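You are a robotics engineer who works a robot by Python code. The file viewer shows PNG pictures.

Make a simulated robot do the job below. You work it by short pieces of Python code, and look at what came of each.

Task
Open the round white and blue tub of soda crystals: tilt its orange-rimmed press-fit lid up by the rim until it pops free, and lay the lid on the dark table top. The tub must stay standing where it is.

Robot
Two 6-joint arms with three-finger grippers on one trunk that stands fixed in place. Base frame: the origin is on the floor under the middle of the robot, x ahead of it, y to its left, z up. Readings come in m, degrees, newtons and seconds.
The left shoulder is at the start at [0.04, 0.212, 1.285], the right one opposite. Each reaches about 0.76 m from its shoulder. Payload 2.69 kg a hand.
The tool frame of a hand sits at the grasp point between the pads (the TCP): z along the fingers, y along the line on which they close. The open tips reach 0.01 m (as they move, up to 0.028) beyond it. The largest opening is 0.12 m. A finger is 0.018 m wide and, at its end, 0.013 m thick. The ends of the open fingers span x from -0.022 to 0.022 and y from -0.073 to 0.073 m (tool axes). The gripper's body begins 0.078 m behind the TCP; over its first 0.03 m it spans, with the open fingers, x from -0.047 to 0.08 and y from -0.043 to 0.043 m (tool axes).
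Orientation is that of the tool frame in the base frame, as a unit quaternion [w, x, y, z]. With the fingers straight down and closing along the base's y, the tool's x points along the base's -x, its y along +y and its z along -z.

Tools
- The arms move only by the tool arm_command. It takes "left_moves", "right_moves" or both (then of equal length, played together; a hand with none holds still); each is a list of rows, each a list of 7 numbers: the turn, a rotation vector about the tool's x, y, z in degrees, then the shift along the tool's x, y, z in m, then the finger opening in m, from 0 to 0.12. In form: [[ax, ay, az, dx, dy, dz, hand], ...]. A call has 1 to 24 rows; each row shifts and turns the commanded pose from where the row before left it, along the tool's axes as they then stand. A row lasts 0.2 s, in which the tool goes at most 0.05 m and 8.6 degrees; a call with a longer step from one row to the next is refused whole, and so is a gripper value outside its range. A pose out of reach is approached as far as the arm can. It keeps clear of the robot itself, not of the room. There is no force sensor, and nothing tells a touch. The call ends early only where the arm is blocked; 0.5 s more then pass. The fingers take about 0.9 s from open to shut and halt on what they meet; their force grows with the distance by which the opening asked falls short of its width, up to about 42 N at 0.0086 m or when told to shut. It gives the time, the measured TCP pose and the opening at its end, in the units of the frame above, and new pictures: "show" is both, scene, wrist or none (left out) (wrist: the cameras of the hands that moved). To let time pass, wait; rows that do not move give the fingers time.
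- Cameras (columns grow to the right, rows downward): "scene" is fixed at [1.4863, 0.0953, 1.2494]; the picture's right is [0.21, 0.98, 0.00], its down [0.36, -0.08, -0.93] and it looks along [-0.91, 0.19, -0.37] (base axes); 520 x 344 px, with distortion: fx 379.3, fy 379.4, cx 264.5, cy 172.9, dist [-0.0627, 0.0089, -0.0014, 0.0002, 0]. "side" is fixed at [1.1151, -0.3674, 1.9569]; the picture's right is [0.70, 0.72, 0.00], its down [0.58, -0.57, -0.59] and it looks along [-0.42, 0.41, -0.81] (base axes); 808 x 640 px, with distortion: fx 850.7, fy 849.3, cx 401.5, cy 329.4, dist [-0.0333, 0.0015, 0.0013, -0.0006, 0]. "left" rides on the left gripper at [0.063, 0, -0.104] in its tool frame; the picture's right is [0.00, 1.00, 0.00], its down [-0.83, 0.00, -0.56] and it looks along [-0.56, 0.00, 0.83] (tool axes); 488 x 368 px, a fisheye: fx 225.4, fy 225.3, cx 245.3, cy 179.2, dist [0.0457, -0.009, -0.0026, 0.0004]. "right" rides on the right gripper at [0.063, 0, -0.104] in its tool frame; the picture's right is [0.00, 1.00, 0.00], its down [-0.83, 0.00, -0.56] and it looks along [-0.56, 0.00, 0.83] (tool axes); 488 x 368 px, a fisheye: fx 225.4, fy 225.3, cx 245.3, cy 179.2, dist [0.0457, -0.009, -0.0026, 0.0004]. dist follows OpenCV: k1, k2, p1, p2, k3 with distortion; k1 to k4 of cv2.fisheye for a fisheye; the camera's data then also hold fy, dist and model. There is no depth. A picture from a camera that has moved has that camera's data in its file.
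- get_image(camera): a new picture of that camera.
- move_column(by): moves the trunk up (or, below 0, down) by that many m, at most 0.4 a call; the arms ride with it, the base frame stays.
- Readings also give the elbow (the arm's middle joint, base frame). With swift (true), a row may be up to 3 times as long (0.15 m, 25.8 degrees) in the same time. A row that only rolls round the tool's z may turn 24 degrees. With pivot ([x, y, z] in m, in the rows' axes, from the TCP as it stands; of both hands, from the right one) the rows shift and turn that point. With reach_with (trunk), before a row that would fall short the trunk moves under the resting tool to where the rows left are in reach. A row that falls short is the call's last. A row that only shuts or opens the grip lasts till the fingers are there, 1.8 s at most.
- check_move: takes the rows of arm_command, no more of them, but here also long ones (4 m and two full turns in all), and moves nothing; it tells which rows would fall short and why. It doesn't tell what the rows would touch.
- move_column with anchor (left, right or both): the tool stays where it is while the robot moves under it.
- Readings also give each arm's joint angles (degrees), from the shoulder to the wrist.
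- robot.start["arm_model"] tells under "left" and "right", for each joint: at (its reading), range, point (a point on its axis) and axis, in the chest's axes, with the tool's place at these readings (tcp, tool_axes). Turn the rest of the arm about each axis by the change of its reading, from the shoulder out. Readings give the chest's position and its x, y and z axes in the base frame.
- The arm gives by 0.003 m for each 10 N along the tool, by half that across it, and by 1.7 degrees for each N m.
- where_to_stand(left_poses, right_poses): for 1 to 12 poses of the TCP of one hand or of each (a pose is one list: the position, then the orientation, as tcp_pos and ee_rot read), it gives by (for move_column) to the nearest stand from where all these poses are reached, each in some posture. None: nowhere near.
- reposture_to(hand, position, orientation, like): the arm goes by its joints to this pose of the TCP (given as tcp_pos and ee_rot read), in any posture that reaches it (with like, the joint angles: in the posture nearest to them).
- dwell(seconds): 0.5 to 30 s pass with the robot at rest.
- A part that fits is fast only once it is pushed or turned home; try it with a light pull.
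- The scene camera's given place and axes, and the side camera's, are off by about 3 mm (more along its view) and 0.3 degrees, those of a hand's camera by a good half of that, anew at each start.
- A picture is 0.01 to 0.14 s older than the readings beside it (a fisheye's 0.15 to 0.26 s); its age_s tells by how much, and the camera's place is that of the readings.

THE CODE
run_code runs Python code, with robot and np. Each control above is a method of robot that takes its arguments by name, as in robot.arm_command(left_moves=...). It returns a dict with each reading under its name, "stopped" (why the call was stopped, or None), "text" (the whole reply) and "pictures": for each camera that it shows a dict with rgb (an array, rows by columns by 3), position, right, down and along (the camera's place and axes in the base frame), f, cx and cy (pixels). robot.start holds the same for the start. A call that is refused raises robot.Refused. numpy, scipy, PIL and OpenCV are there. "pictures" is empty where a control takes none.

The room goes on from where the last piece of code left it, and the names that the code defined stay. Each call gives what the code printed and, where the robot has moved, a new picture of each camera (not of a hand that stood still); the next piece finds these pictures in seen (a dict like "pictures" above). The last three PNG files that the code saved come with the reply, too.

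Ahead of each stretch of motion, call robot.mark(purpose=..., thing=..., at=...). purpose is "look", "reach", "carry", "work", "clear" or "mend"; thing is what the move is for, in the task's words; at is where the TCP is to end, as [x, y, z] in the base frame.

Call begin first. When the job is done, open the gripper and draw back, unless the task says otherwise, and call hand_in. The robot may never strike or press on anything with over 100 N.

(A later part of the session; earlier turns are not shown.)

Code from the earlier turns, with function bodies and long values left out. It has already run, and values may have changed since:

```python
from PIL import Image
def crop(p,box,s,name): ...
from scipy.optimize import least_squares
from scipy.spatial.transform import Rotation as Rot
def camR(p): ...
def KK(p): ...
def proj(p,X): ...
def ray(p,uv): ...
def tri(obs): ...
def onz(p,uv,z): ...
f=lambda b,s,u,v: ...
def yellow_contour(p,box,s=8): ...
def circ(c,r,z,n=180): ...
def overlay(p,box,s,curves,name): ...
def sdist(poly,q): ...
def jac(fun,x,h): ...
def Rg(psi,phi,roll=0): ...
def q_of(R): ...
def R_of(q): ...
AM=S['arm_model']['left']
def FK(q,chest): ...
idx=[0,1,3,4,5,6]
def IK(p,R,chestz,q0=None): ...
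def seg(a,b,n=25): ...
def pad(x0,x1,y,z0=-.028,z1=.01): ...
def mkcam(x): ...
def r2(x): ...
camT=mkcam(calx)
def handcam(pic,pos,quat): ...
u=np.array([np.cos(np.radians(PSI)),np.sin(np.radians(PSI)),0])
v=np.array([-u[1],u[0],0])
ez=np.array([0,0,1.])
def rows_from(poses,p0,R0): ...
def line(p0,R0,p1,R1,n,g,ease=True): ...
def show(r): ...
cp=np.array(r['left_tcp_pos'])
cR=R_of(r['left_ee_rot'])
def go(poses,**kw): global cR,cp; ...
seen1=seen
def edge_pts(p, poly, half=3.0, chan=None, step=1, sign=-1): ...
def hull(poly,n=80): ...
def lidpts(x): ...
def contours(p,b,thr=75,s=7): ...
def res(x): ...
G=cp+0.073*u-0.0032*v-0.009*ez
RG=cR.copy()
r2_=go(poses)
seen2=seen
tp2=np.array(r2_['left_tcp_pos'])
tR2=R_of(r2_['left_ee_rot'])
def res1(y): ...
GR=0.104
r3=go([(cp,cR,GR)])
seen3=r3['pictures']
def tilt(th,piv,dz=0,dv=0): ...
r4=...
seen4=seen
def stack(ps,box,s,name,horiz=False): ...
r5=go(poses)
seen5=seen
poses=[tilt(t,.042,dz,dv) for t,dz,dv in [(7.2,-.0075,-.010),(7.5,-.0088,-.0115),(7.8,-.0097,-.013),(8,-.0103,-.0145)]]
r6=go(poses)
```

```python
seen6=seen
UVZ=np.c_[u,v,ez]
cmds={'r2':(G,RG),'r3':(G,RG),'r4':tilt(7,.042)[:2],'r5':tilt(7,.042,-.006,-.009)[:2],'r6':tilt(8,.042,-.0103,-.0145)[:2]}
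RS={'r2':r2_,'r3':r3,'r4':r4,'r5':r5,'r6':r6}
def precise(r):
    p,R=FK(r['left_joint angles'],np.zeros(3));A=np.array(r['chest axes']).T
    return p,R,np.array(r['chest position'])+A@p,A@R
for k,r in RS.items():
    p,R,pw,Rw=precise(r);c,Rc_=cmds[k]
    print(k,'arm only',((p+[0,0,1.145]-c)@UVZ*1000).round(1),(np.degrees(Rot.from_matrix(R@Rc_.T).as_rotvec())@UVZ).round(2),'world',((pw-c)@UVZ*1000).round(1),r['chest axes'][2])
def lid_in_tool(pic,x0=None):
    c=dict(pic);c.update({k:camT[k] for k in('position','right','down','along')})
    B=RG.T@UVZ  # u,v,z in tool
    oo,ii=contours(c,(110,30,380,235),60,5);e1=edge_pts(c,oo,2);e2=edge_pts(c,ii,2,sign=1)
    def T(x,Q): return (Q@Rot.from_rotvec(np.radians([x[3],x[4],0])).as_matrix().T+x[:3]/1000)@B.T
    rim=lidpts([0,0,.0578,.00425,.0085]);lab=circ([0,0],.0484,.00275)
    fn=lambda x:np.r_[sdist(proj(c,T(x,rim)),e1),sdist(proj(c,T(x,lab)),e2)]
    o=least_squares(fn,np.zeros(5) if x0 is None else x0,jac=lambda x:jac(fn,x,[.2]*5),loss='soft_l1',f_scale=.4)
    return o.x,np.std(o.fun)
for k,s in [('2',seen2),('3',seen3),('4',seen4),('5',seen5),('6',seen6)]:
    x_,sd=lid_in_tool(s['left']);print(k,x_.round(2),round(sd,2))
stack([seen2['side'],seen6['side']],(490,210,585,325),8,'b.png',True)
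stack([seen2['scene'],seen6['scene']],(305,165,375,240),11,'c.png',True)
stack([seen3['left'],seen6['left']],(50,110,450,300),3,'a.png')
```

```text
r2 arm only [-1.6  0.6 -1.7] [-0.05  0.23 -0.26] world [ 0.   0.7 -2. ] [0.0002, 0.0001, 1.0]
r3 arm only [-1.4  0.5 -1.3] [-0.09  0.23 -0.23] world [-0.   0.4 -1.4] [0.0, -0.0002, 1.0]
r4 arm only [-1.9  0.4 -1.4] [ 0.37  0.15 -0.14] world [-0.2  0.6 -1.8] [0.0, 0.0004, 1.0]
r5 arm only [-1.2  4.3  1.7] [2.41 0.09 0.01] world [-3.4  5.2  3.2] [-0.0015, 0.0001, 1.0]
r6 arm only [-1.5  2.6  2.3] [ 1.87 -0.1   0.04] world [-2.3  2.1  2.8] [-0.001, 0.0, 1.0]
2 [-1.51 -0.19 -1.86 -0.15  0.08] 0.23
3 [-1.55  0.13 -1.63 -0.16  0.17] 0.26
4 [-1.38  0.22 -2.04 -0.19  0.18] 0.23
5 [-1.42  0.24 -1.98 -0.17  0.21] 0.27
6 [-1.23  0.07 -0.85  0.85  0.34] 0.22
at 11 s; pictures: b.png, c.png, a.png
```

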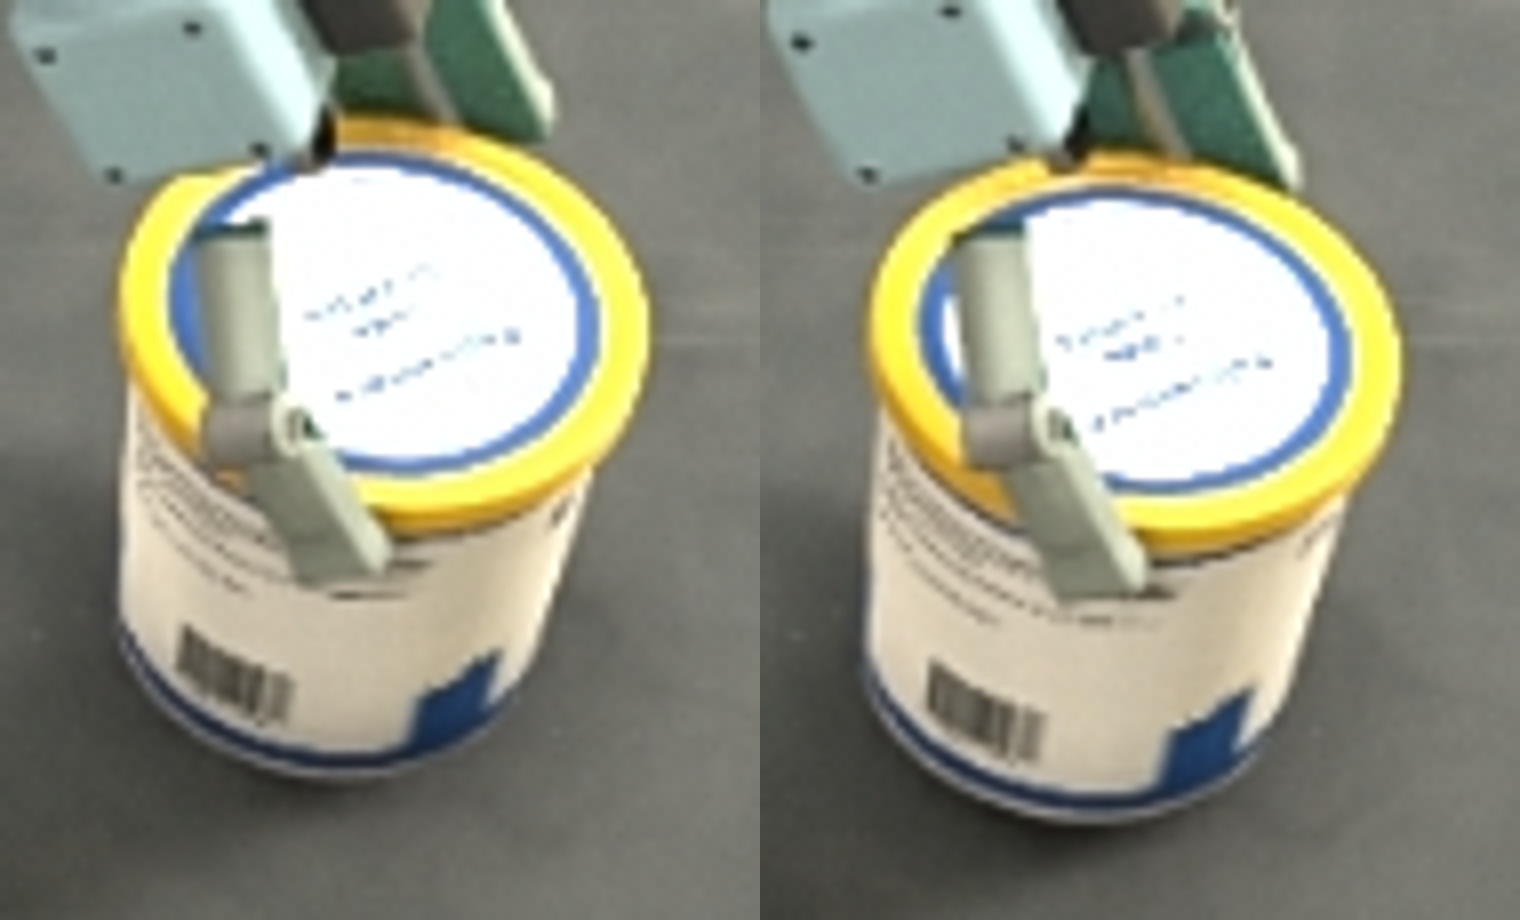

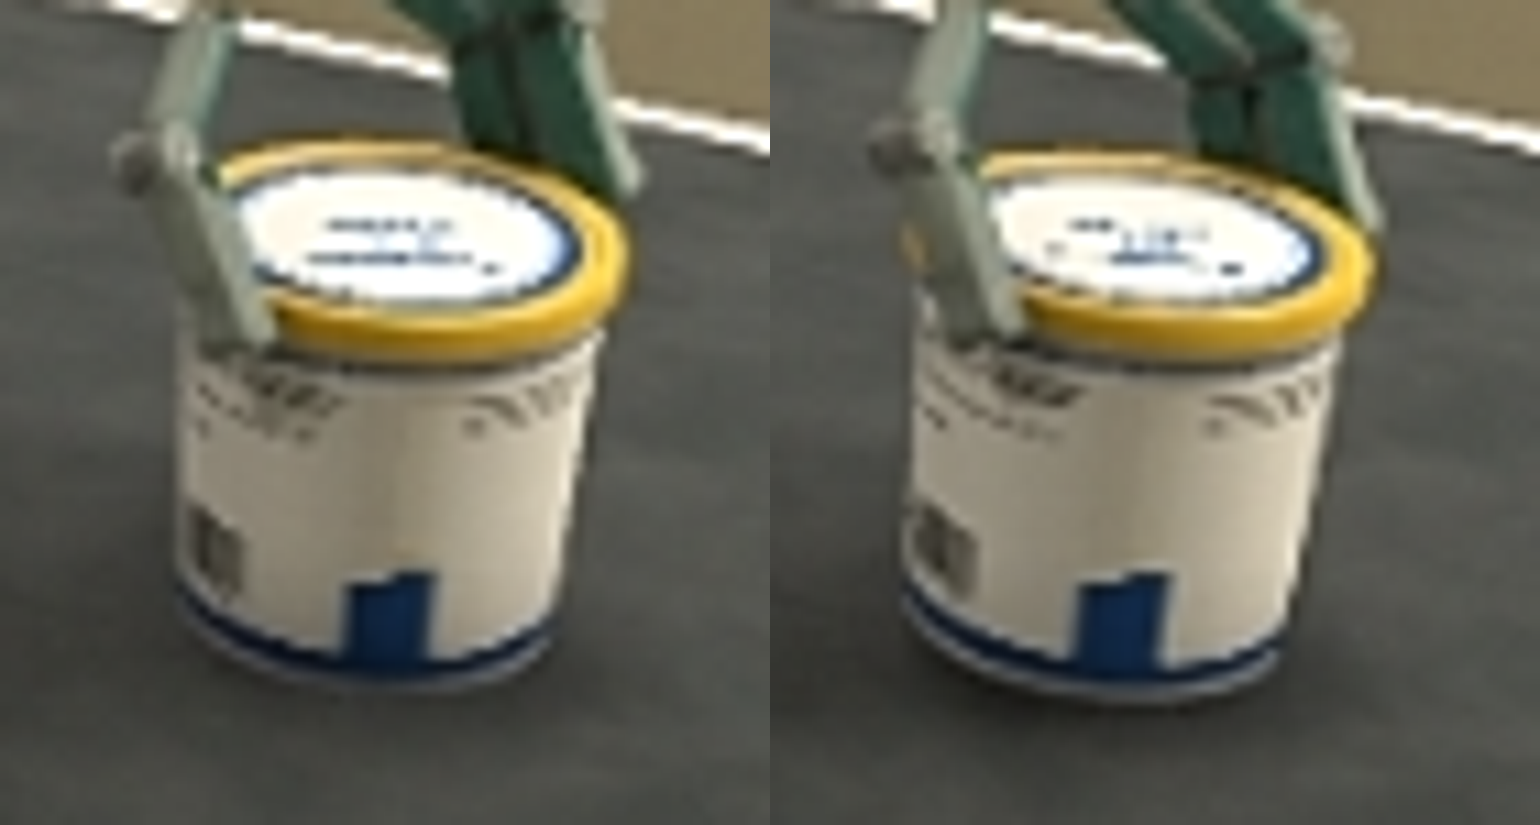

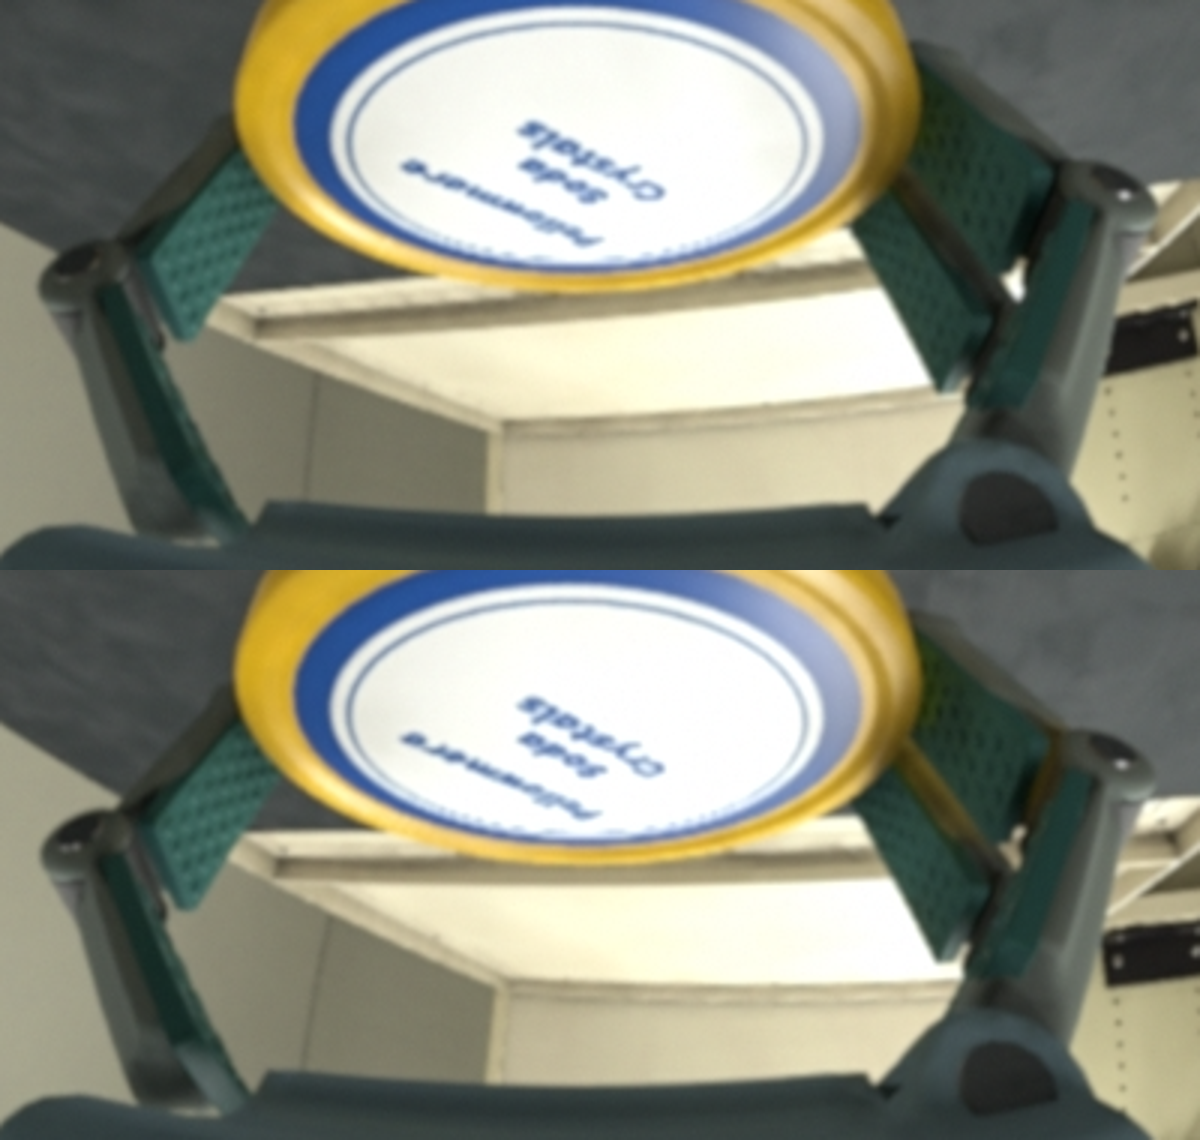

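```python
def IKx(p,R,q0):
    q0=np.array(q0,float)
    def fun(w):
        q=q0.copy();q[idx]=w;pp,RR=FK(q,np.zeros(3));return np.r_[(pp-p)*10,Rot.from_matrix(RR@R.T).as_rotvec()]
    return least_squares(fun,q0[idx]).x
def Jac(q):
    J=[]
    p0,R0=FK(q,np.zeros(3))
    for i in idx:
        qq=np.array(q,float);qq[i]+=.01;p,R=FK(qq,np.zeros(3));J.append(np.r_[p-p0,Rot.from_matrix(R@R0.T).as_rotvec()]/np.radians(.01))
    return np.array(J).T
p3,R3=FK(r3['left_joint angles'],np.zeros(3));dp=p3-G;dR=R3@RG.T
for k in('r4','r5','r6'):
    c,Rc_=cmds[k];q=RS[k]['left_joint angles']
    print(k,(np.array(q)[idx]-IKx(c+dp,dR@Rc_,q)).round(2))
J=Jac(r5['left_joint angles'])
arm=0.04*v-0.115*ez
for name,F in(('N',ez),('f',v)): print(name,(J.T@np.r_[F,np.cross(arm,F)]).round(3))
print('N extra at tcp',(J.T@np.r_[ez,0,0,0]).round(3))
print(r6['text'])
```

```text
r4 [-0.4  -0.14  0.83 -0.6  -0.31  0.5 ]
r5 [-0.1  -0.4   1.36 -3.11 -1.15  0.9 ]
r6 [-0.67 -0.31  2.43 -2.53 -1.39  1.36]
N [ 0.52   0.196  0.332 -0.035  0.107 -0.02 ]
f [-0.214  0.722 -0.126 -0.313 -0.028 -0.057]
N extra at tcp [0.54  0.175 0.335 0.005 0.111 0.   ]
time: 11.0
left_tcp_pos: [0.582, 0.4961, 0.8176]
left_ee_rot: [0.265, -0.255, 0.93, 0.015]
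left_gripper_width: 0.1172
left_joint angles: [52.7, 30.0, 0.0, 38.3, 20.3, -64.1, 7.0]
left_elbow: [0.2559, 0.3605, 1.0159]
right_tcp_pos: [0.4541, -0.2126, 0.7718]
right_ee_rot: [0.0, -0.001, 1.0, 0.0]
right_gripper_width: 0.1199
right_joint angles: [33.6, 0.0, 0.0, 81.1, 0.0, -114.7, 0.0]
right_elbow: [0.2235, -0.2122, 0.9155]
left joints allow a turn about the tool's z of: [170.0, -160.0]
trunk travel left (down, up): [-0.271, 0.226]
chest position: [-0.0009, -0.0007, 1.1449]
chest axes: [[1.0, -0.0003, 0.001], [0.0003, 1.0, 0.0], [-0.001, 0.0, 1.0]]
at 11 s; pictures: none, as the robot has not moved
```

```python
def rp(th,dv,dz,g=GR,du=0):
    # th>0 lifts the single-finger side; offsets of the TCP from the grasp pose
    return (G+du*u+dv*v+dz*ez,Rot.from_rotvec(-np.radians(th)*u).as_matrix()@RG,g)
poses=[rp(*a) for a in [(6,-.0132,-.001),(3.5,-.0125,-.001),(1,-.012,-.003),(-1,-.010,-.005),(-2.3,-.007,-.006),(-3,-.004,-.0065),(-3.3,-.001,-.007),(-3.5,.002,-.007)]]
robot.mark(purpose='work',thing='lid, tilted up by its rim',at=[float(a) for a in poses[-1][0]])
r7=go(poses)
def arm_err(r):
    p,R,pw,Rw=precise(r)
    print('arm',((p+[0,0,1.145]-cp)@UVZ*1000).round(1),(np.degrees(Rot.from_matrix(R@cR.T).as_rotvec())@UVZ).round(2),'world',((pw-cp)@UVZ*1000).round(1),r['chest axes'][2])
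arm_err(r7)
pl=robot.get_image(camera='left')['pictures']['left']
print(lid_in_tool(pl))
stack([seen6['left'],pl],(110,0,380,220),3,'a.png')
stack([seen2['scene'],r7['pictures']['scene']],(305,165,375,240),11,'c.png',True)
```

```text
None 13.1 [0.5781 0.5048 0.8172] [0.251, -0.238, 0.936, 0.07] 0.1172 [53.8, 28.6, 0.0, 37.3, 12.4, -64.6, 6.9] [-0.0017, -0.0021, 1.1448]
err mm [-1.5 -3.8  5.2] deg [-2.84 -0.19 -0.3 ]
arm [-0.4 -3.   4.5] [-2.88 -0.04 -0.26] world [-2.4 -3.7  5.8] [-0.0008, -0.0019, 1.0]
(array([-4.19979797,  2.13658369,  3.51278832,  3.88826487,  1.87266111]), np.float64(2.685216847929772))
at 13 s; pictures: scene, left, side, a.png, c.png
```

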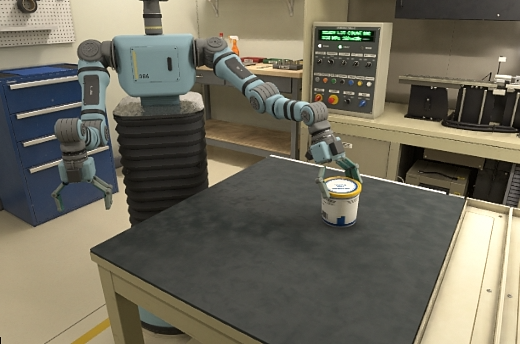

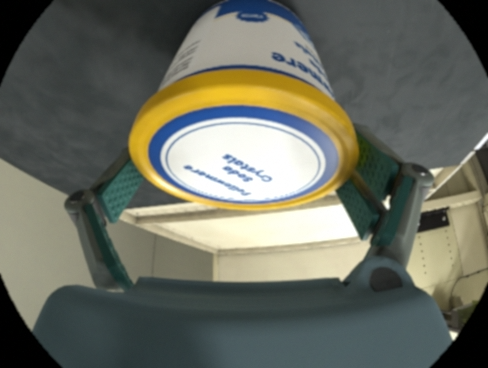

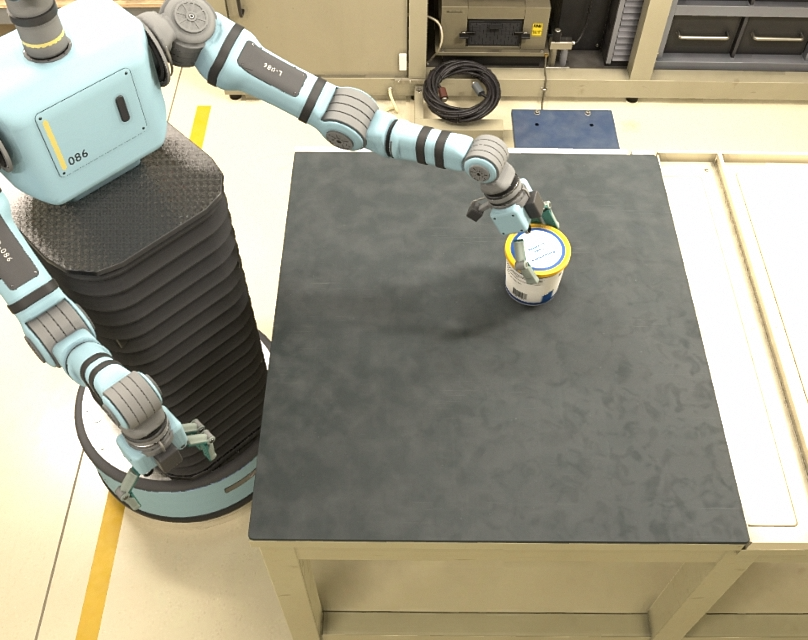

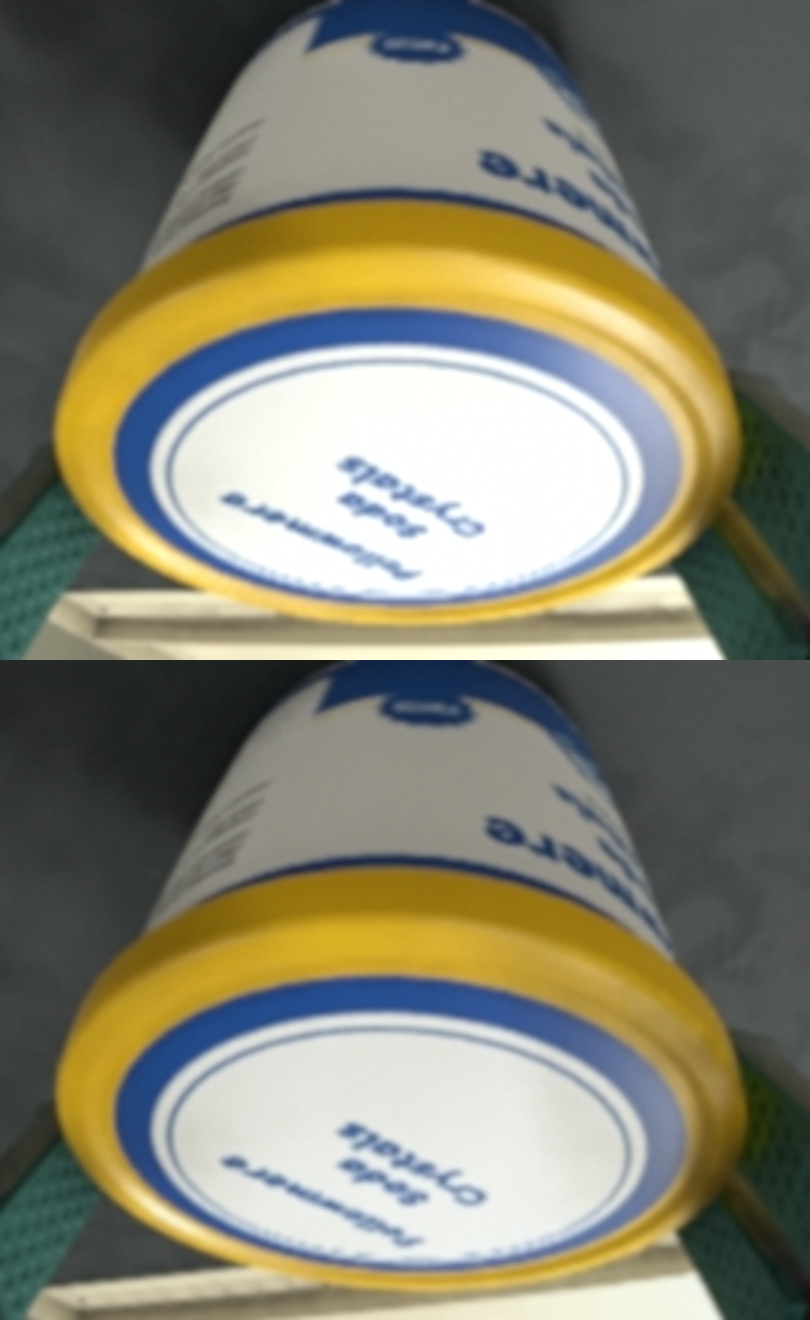

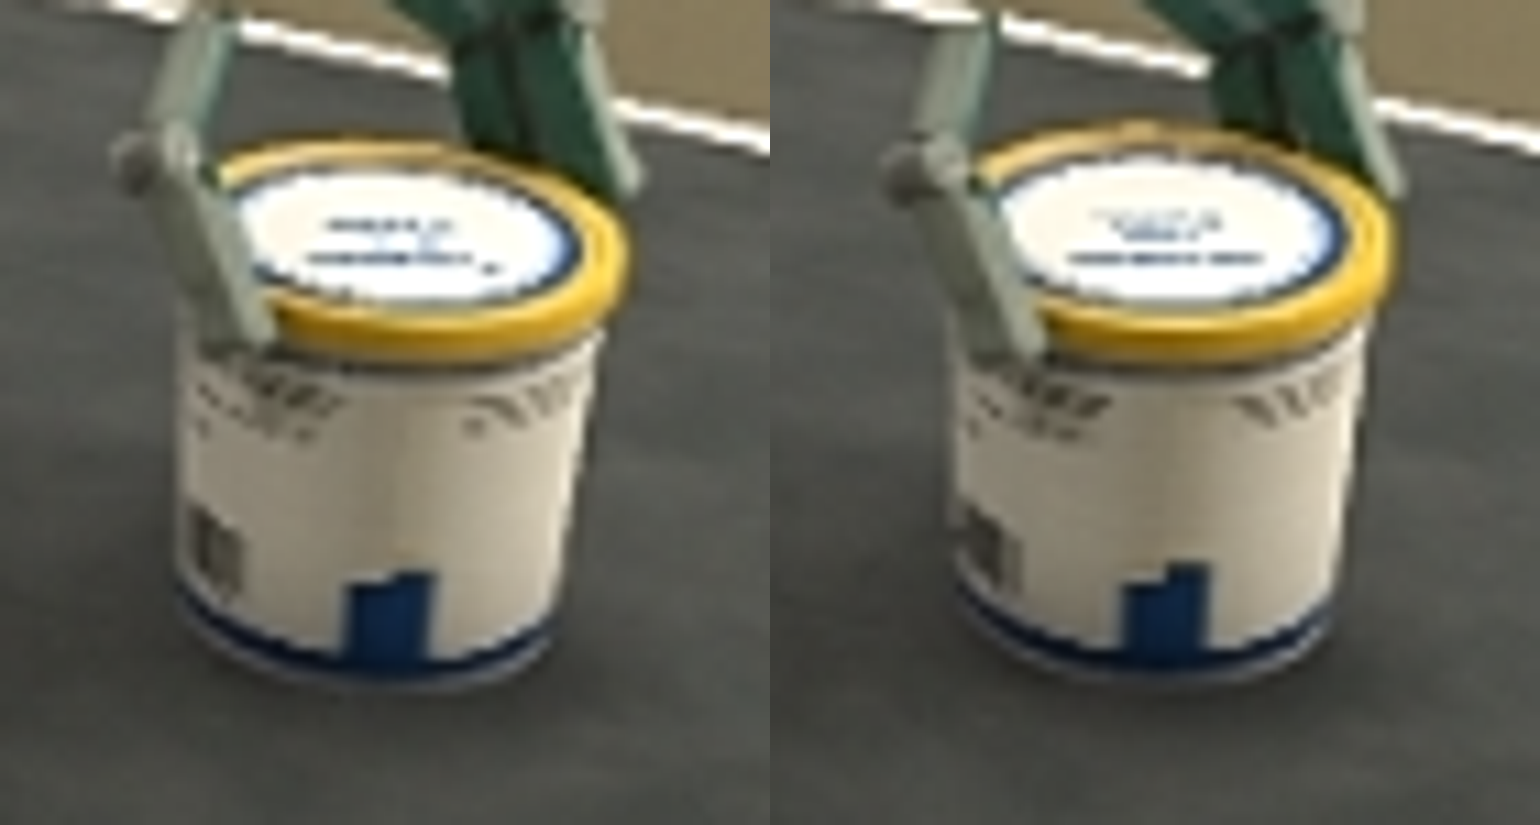

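```python
seen7=seen
def toolcam(pic):
    c=dict(pic);c.update({k:camT[k] for k in('position','right','down','along')});return c
B=RG.T@UVZ
def TT(x,Q): return (Q@Rot.from_rotvec(np.radians([x[3],x[4],0])).as_matrix().T+x[:3]/1000)@B.T
rimM=lidpts([0,0,.0578,.00425,.0085]);labM=circ([0,0],.0484,.00275)
def lid_in_tool(pic,x0):
    c=toolcam(pic);x=np.array(x0,float)
    for half in (5,3,2):
        e1=edge_pts(c,hull(proj(c,TT(x,rimM))),half);e2=edge_pts(c,hull(proj(c,TT(x,labM))),half,sign=1)
        fn=lambda x:np.r_[sdist(proj(c,TT(x,rimM)),e1),sdist(proj(c,TT(x,labM)),e2)]
        o=least_squares(fn,x,jac=lambda x:jac(fn,x,[.2]*5),loss='cauchy',f_scale=.4);x=o.x
    return x.round(2),np.median(abs(o.fun)).round(2)
for k,s in [('4',seen4),('5',seen5),('6',seen6),('7',seen7)]:
    print(k,lid_in_tool(s['left'],[-1.2,0,-.8,1,.3]))
x7=lid_in_tool(seen7['left'],[-1.2,0,0,2,.3])[0]
overlay(toolcam(seen7['left']),(40,0,460,300),4,[TT(x7,circ([0,0],.0578,-.00425)),TT(x7,labM),TT(x7,circ([0,0],.0533,-.0125))],'a.png')
stack([seen2['side'],seen7['side']],(490,200,585,325),8,'b.png',True)
stack([seen2['left'],seen4['left'],seen7['left']],(320,115,450,290),4,'c.png',True)
```

```text
4 (array([-1.39,  0.22, -2.02, -0.15,  0.18]), np.float64(0.13))
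5 (array([-1.44,  0.23, -1.97, -0.11,  0.24]), np.float64(0.13))
6 (array([-1.26,  0.06, -0.82,  0.9 ,  0.35]), np.float64(0.13))
7 (array([-1.26,  0.3 ,  0.53,  2.48,  0.36]), np.float64(0.13))
at 13 s; pictures: a.png, b.png, c.png
```

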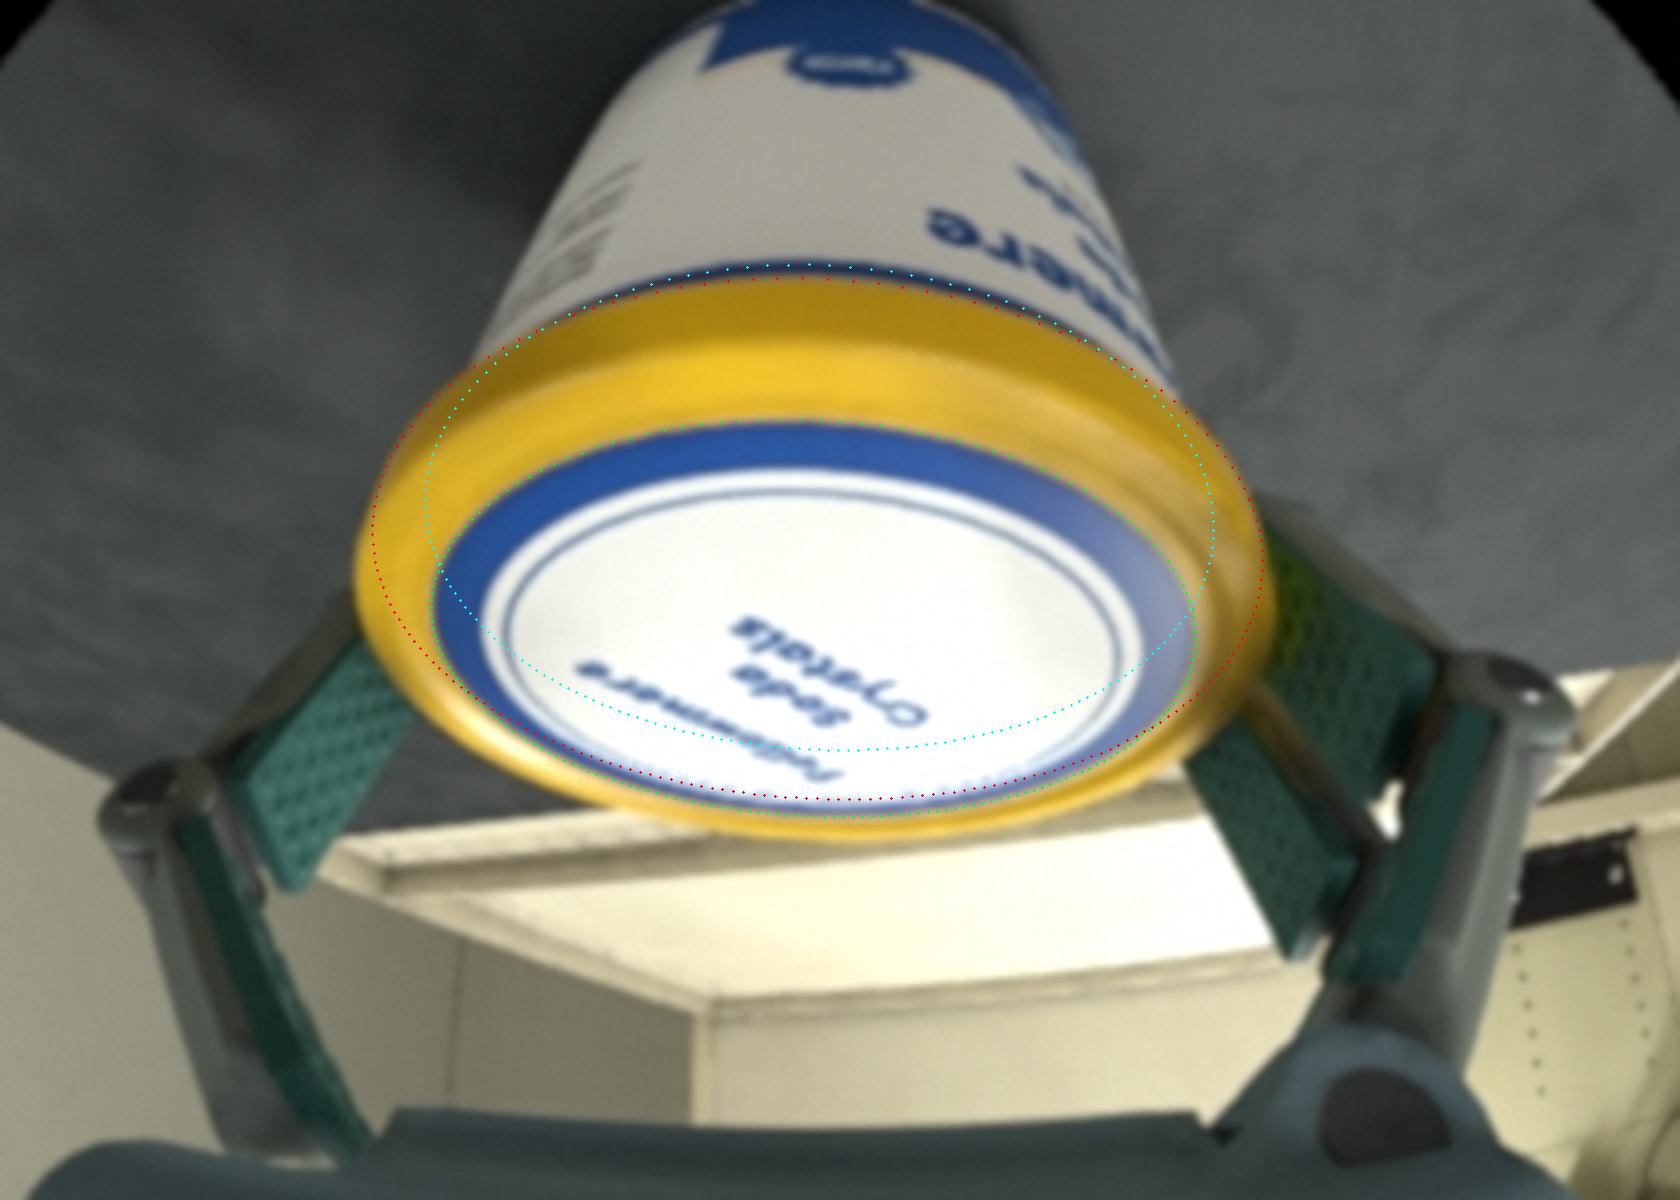

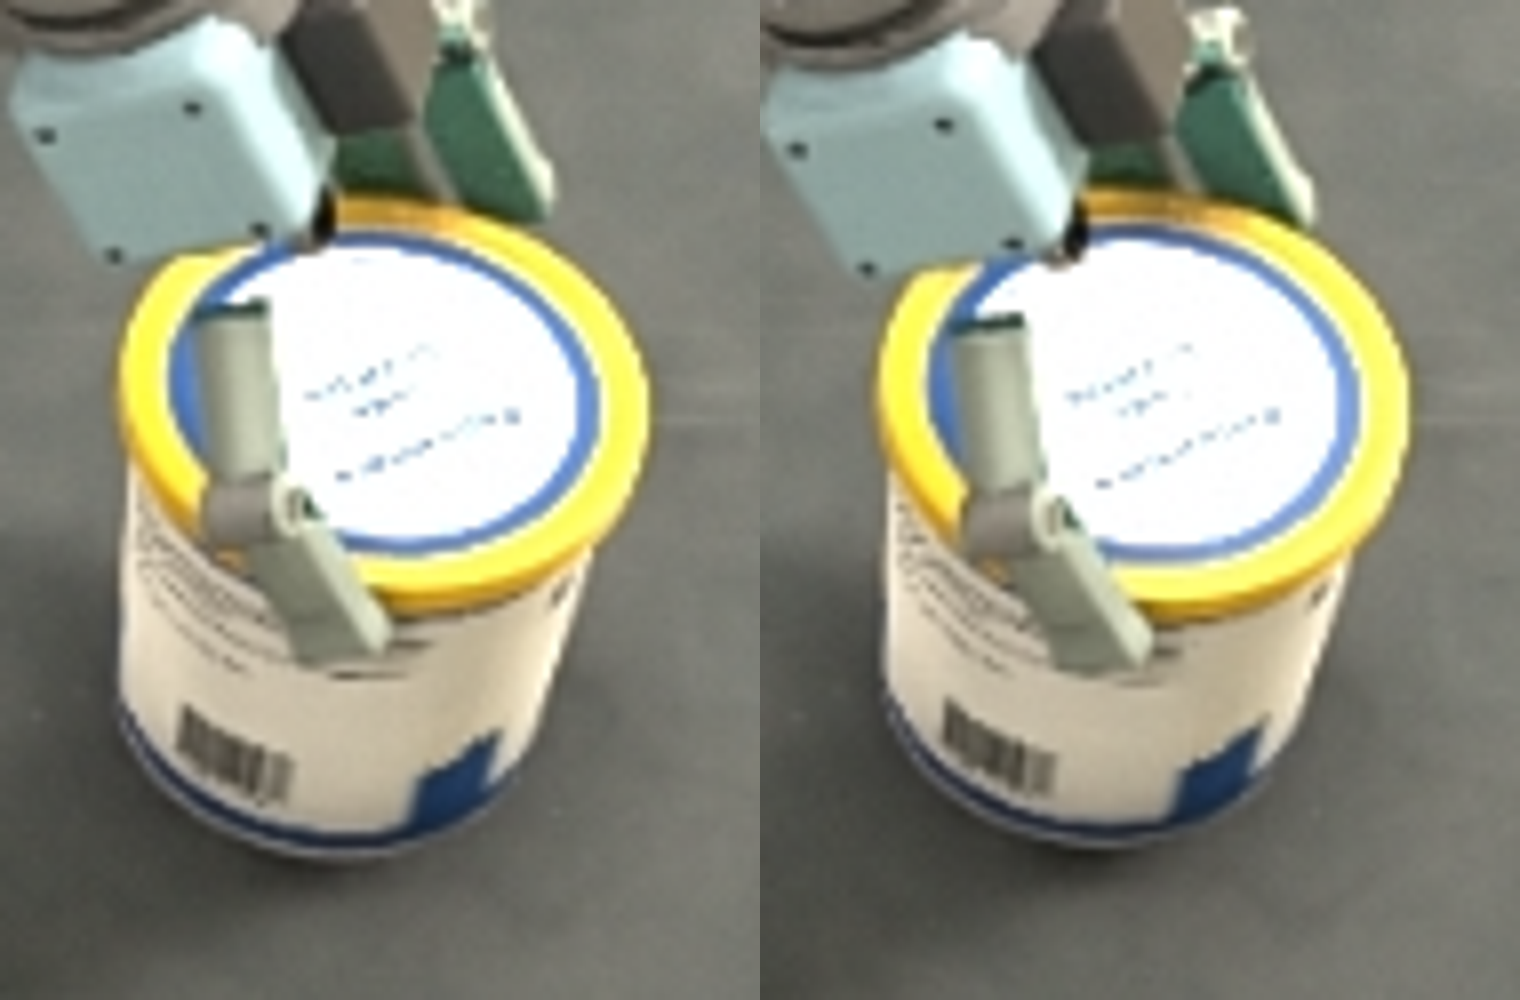

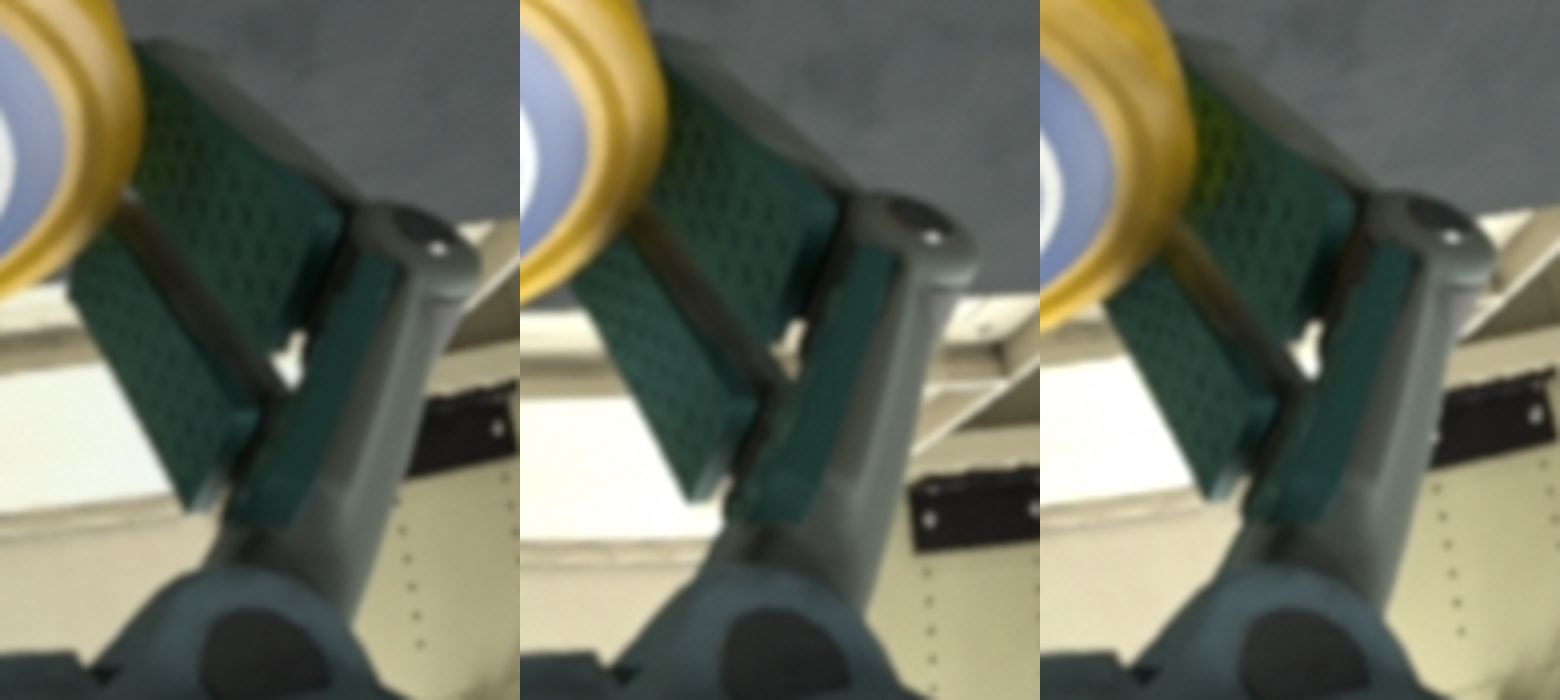

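```python
poses=[rp(*a) for a in [(-3.2,.004,-.0088),(-2.9,.006,-.0105),(-2.8,.008,-.012),(-2.8,.010,-.013),(-2.9,.012,-.0135)]]
robot.mark(purpose='work',thing='lid, tilted up by its rim',at=[float(a) for a in poses[-1][0]])
r8=go(poses);arm_err(r8)
pl=robot.get_image(camera='left')['pictures']['left']
print(lid_in_tool(pl,x7))
stack([seen7['left'],pl],(110,0,380,220),3,'a.png')
stack([seen2['scene'],r8['pictures']['scene']],(305,165,375,240),11,'c.png',True)
```

```text
None 14.5 [0.5765 0.5103 0.8136] [0.256, -0.242, 0.934, 0.056] 0.1171 [53.9, 29.8, 0.0, 35.1, 15.7, -62.6, 5.3] [-0.0014, -0.003, 1.1445]
err mm [-0.2 -8.2  8.1] deg [-4.01 -0.36 -0.25]
arm [ 0.4 -6.9  6.1] [-4.21 -0.05 -0.34] world [-1.2 -8.6  8.2] [-0.0015, -0.0034, 1.0]
(array([-1.37,  0.45,  1.52,  1.65,  0.6 ]), np.float64(0.14))
at 14 s; pictures: scene, left, side, a.png, c.png
```

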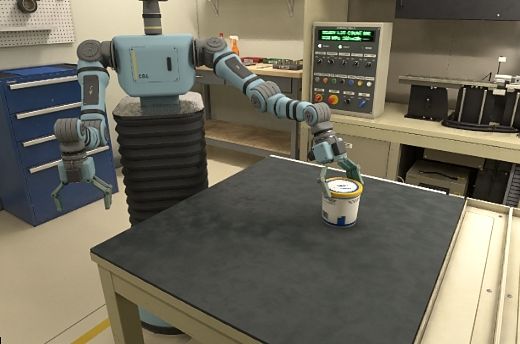

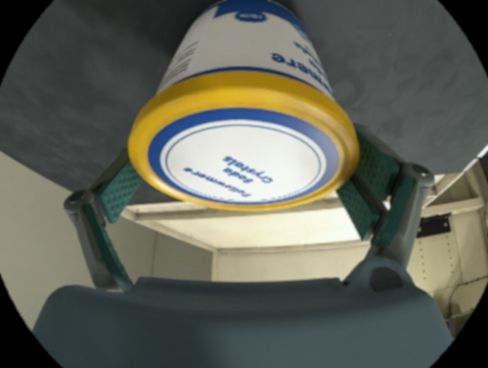

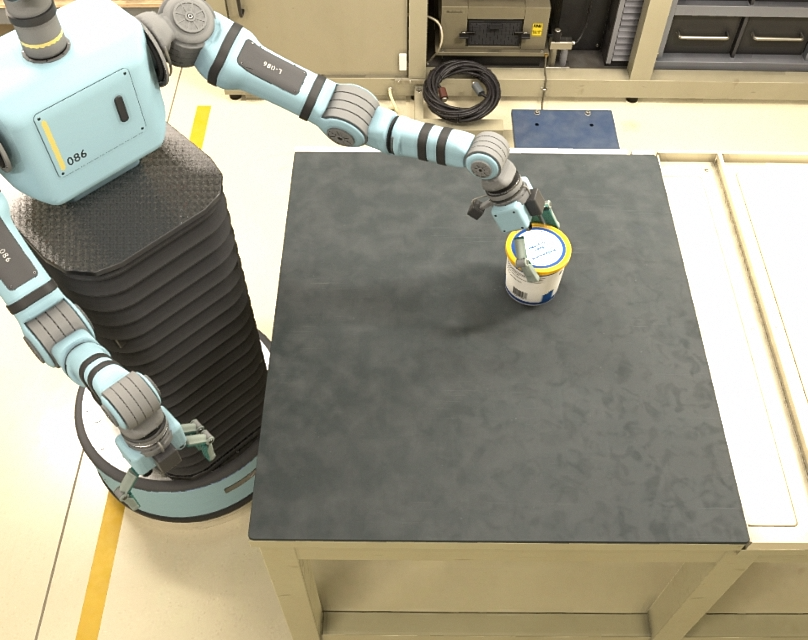

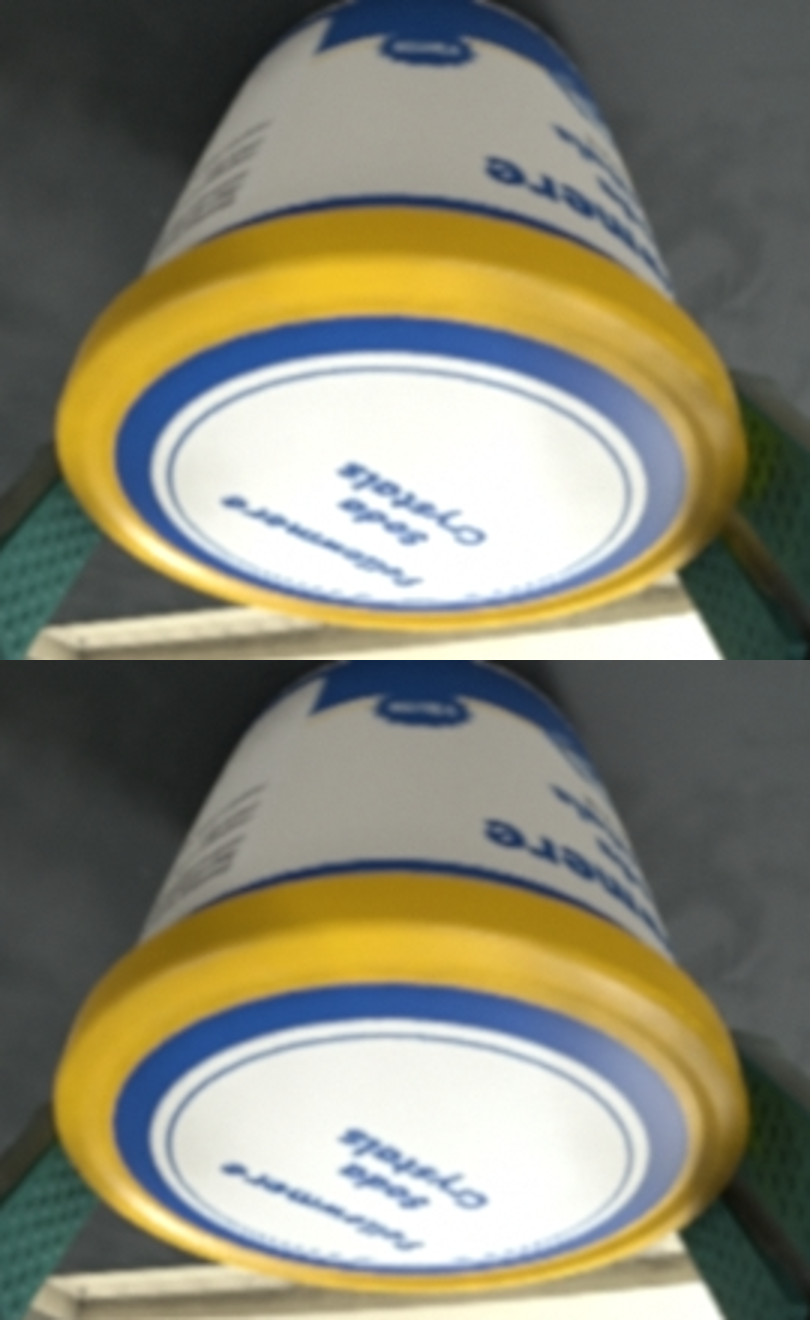

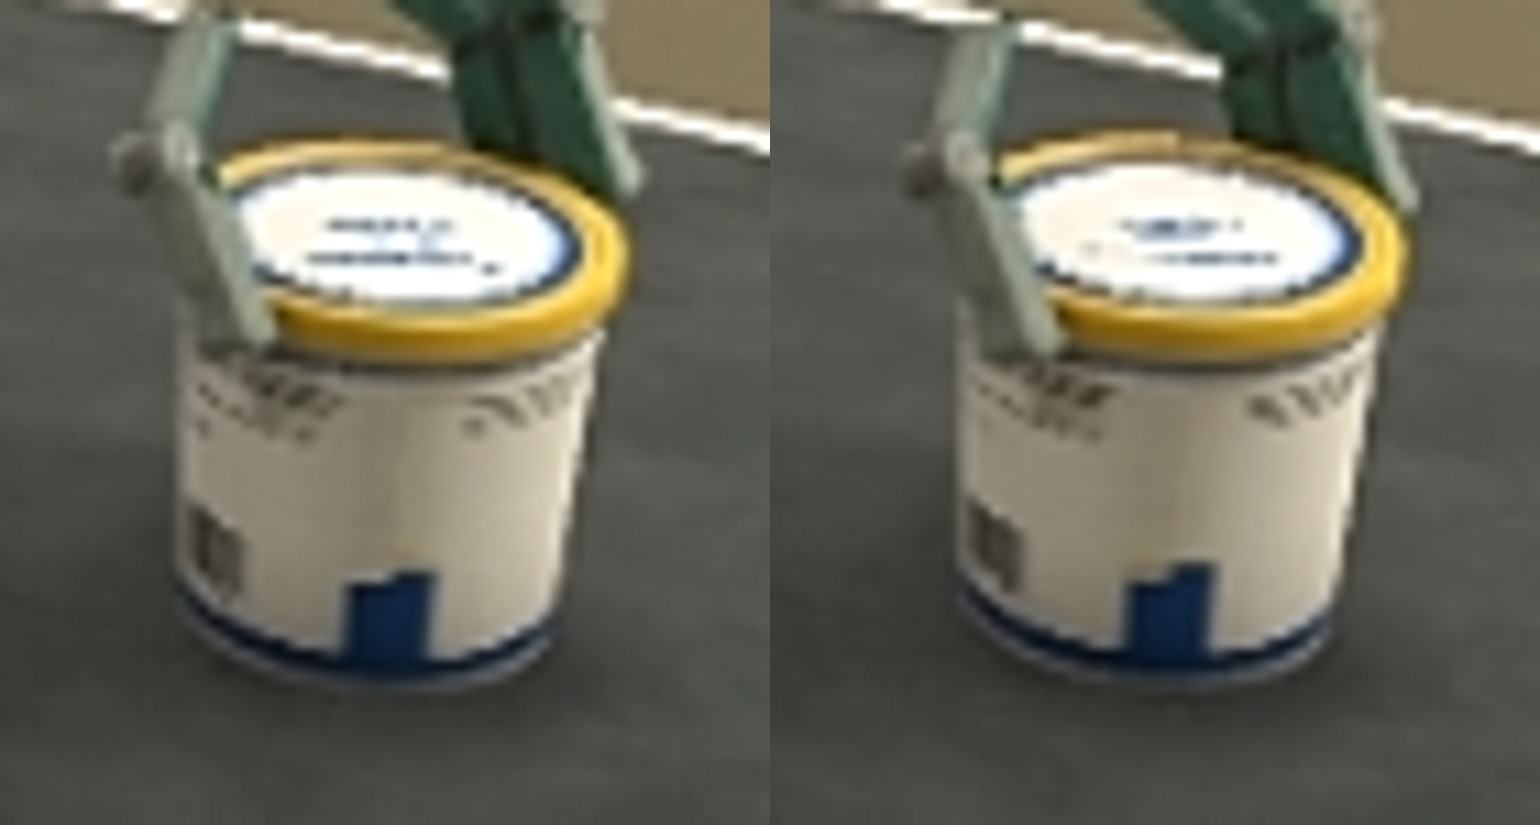

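```python
seen8=seen
def elbow(q,cz):
    p=np.array(AM['point'][3])
    for i in (1,0):
        r=Rot.from_rotvec(np.radians(q[i]-AM['at'][i])*np.array(AM['axis'][i])).as_matrix();c=np.array(AM['point'][i]);p=c+r@(p-c)
    return (p+[0,0,cz]).round(3)
T0=np.array([.575,.510,.785])
for cz in (1.145,1.10,1.06,1.03):
    for psi in (10,20,29,40,50):
        q=r8['left_joint angles']
        for t in np.linspace(.1,1,10):
            q,e=IK(T0-0.04*u*np.sin(np.pi*t)+(1-t)*.03*ez,Rg(29+(psi-29)*t,30+48*t),cz,q)
        print(cz,psi,q,e,elbow(q,cz))
# camera housing model overlay
def boxedges(c,R,hs):
    out=[]
    for a in range(3):
        for s1 in(-1,1):
            for s2 in(-1,1):
                p=np.zeros(3);p[(a+1)%3]=s1;p[(a+2)%3]=s2;q=p.copy();p[a]=-1;q[a]=1
                out.append(seg(c+R@(p*hs),c+R@(q*hs),12))
    return np.concatenate(out)
Rcam=np.c_[[0,1,0],[-.832,0,-.555],[-.555,0,.832]]
cb=boxedges(np.array([.063,0,-.104])-.012*Rcam[:,2],Rcam,np.array([.014,.014,.012]))
sd=dict(seen2['side']);sd['cx']-=4.5;sd['cy']-=2
overlay(sd,(450,160,560,260),9,[tp2+cb@tR2.T],'a.png')
overlay(seen2['scene'],(290,115,365,190),12,[tp2+cb@tR2.T],'b.png')
crop(seen1['side'],(415,160,500,230),11,'c.png')
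```

```text
1.145 10 [  25.6   31.6    0.    38.7  143.3  -16.8 -117.5] 0.0 [0.173 0.365 0.932]
1.145 20 [ 22.8  28.2   0.   47.5  38.2   3.4 -11.2] 0.0 [0.165 0.35  0.918]
1.145 29 [ 23.5  24.4   0.   49.8 -72.5 -12.8  98.3] 0.0 [0.172 0.333 0.911]
1.145 40 [ 27.6  19.5   0.   46.5 -73.1 -25.7  96.8] 0.0 [0.192 0.31  0.913]
1.145 50 [ 34.8  15.3   0.   36.1 -80.6 -36.2 103.6] 0.0 [0.224 0.289 0.929]
1.1 10 [ 19.8  35.7   0.   56.9  96.3  -9.6 -64.1] 0.0 [0.147 0.383 0.886]
1.1 20 [18.8 31.8  0.  63.1 -8.4 -9.7 39.3] 0.0 [0.146 0.366 0.873]
1.1 29 [ 20.2  27.5   0.   64.8 -34.7 -20.   62.6] 0.0 [0.156 0.347 0.866]
1.1 40 [ 24.3  21.9   0.   62.3 -49.6 -31.5  73.1] 0.0 [0.177 0.321 0.864]
1.1 50 [ 30.   17.1   0.   55.4 -60.7 -40.9  81.1] 0.0 [0.204 0.298 0.871]
1.06 10 [ 17.7  39.5   0.   67.5  55.9 -12.6 -19. ] 0.0 [0.135 0.398 0.853]
1.06 20 [ 17.6  35.1   0.   72.8   0.  -18.4  34.1] 0.0 [0.139 0.38  0.84 ]
1.06 29 [ 19.5  30.3   0.   74.4 -21.1 -27.6  50.8] 0.0 [0.15  0.36  0.831]
1.06 40 [ 23.7  24.    0.   72.2 -37.6 -37.9  61.1] 0.0 [0.173 0.331 0.826]
1.06 50 [ 29.1  18.7   0.   66.1 -50.3 -46.1  68.9] 0.0 [0.199 0.306 0.831]
1.03 10 [ 17.3  42.3   0.   73.6  43.6 -16.9  -3.5] 0.0 [0.131 0.409 0.831]
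1.03 20 [ 17.7  37.7   0.   78.6   3.7 -24.3  32.8] 0.0 [0.137 0.391 0.818]
1.03 29 [ 19.9  32.4   0.   80.1 -14.8 -33.1  45.9] 0.0 [0.15  0.369 0.807]
1.03 40 [ 24.2  25.6   0.   78.  -31.3 -42.8  54.7] 0.0 [0.173 0.339 0.8  ]
1.03 50 [ 29.5  19.8   0.   72.3 -44.6 -50.1  61.9] 0.0 [0.2   0.311 0.804]
at 14 s; pictures: a.png, b.png, c.png
```

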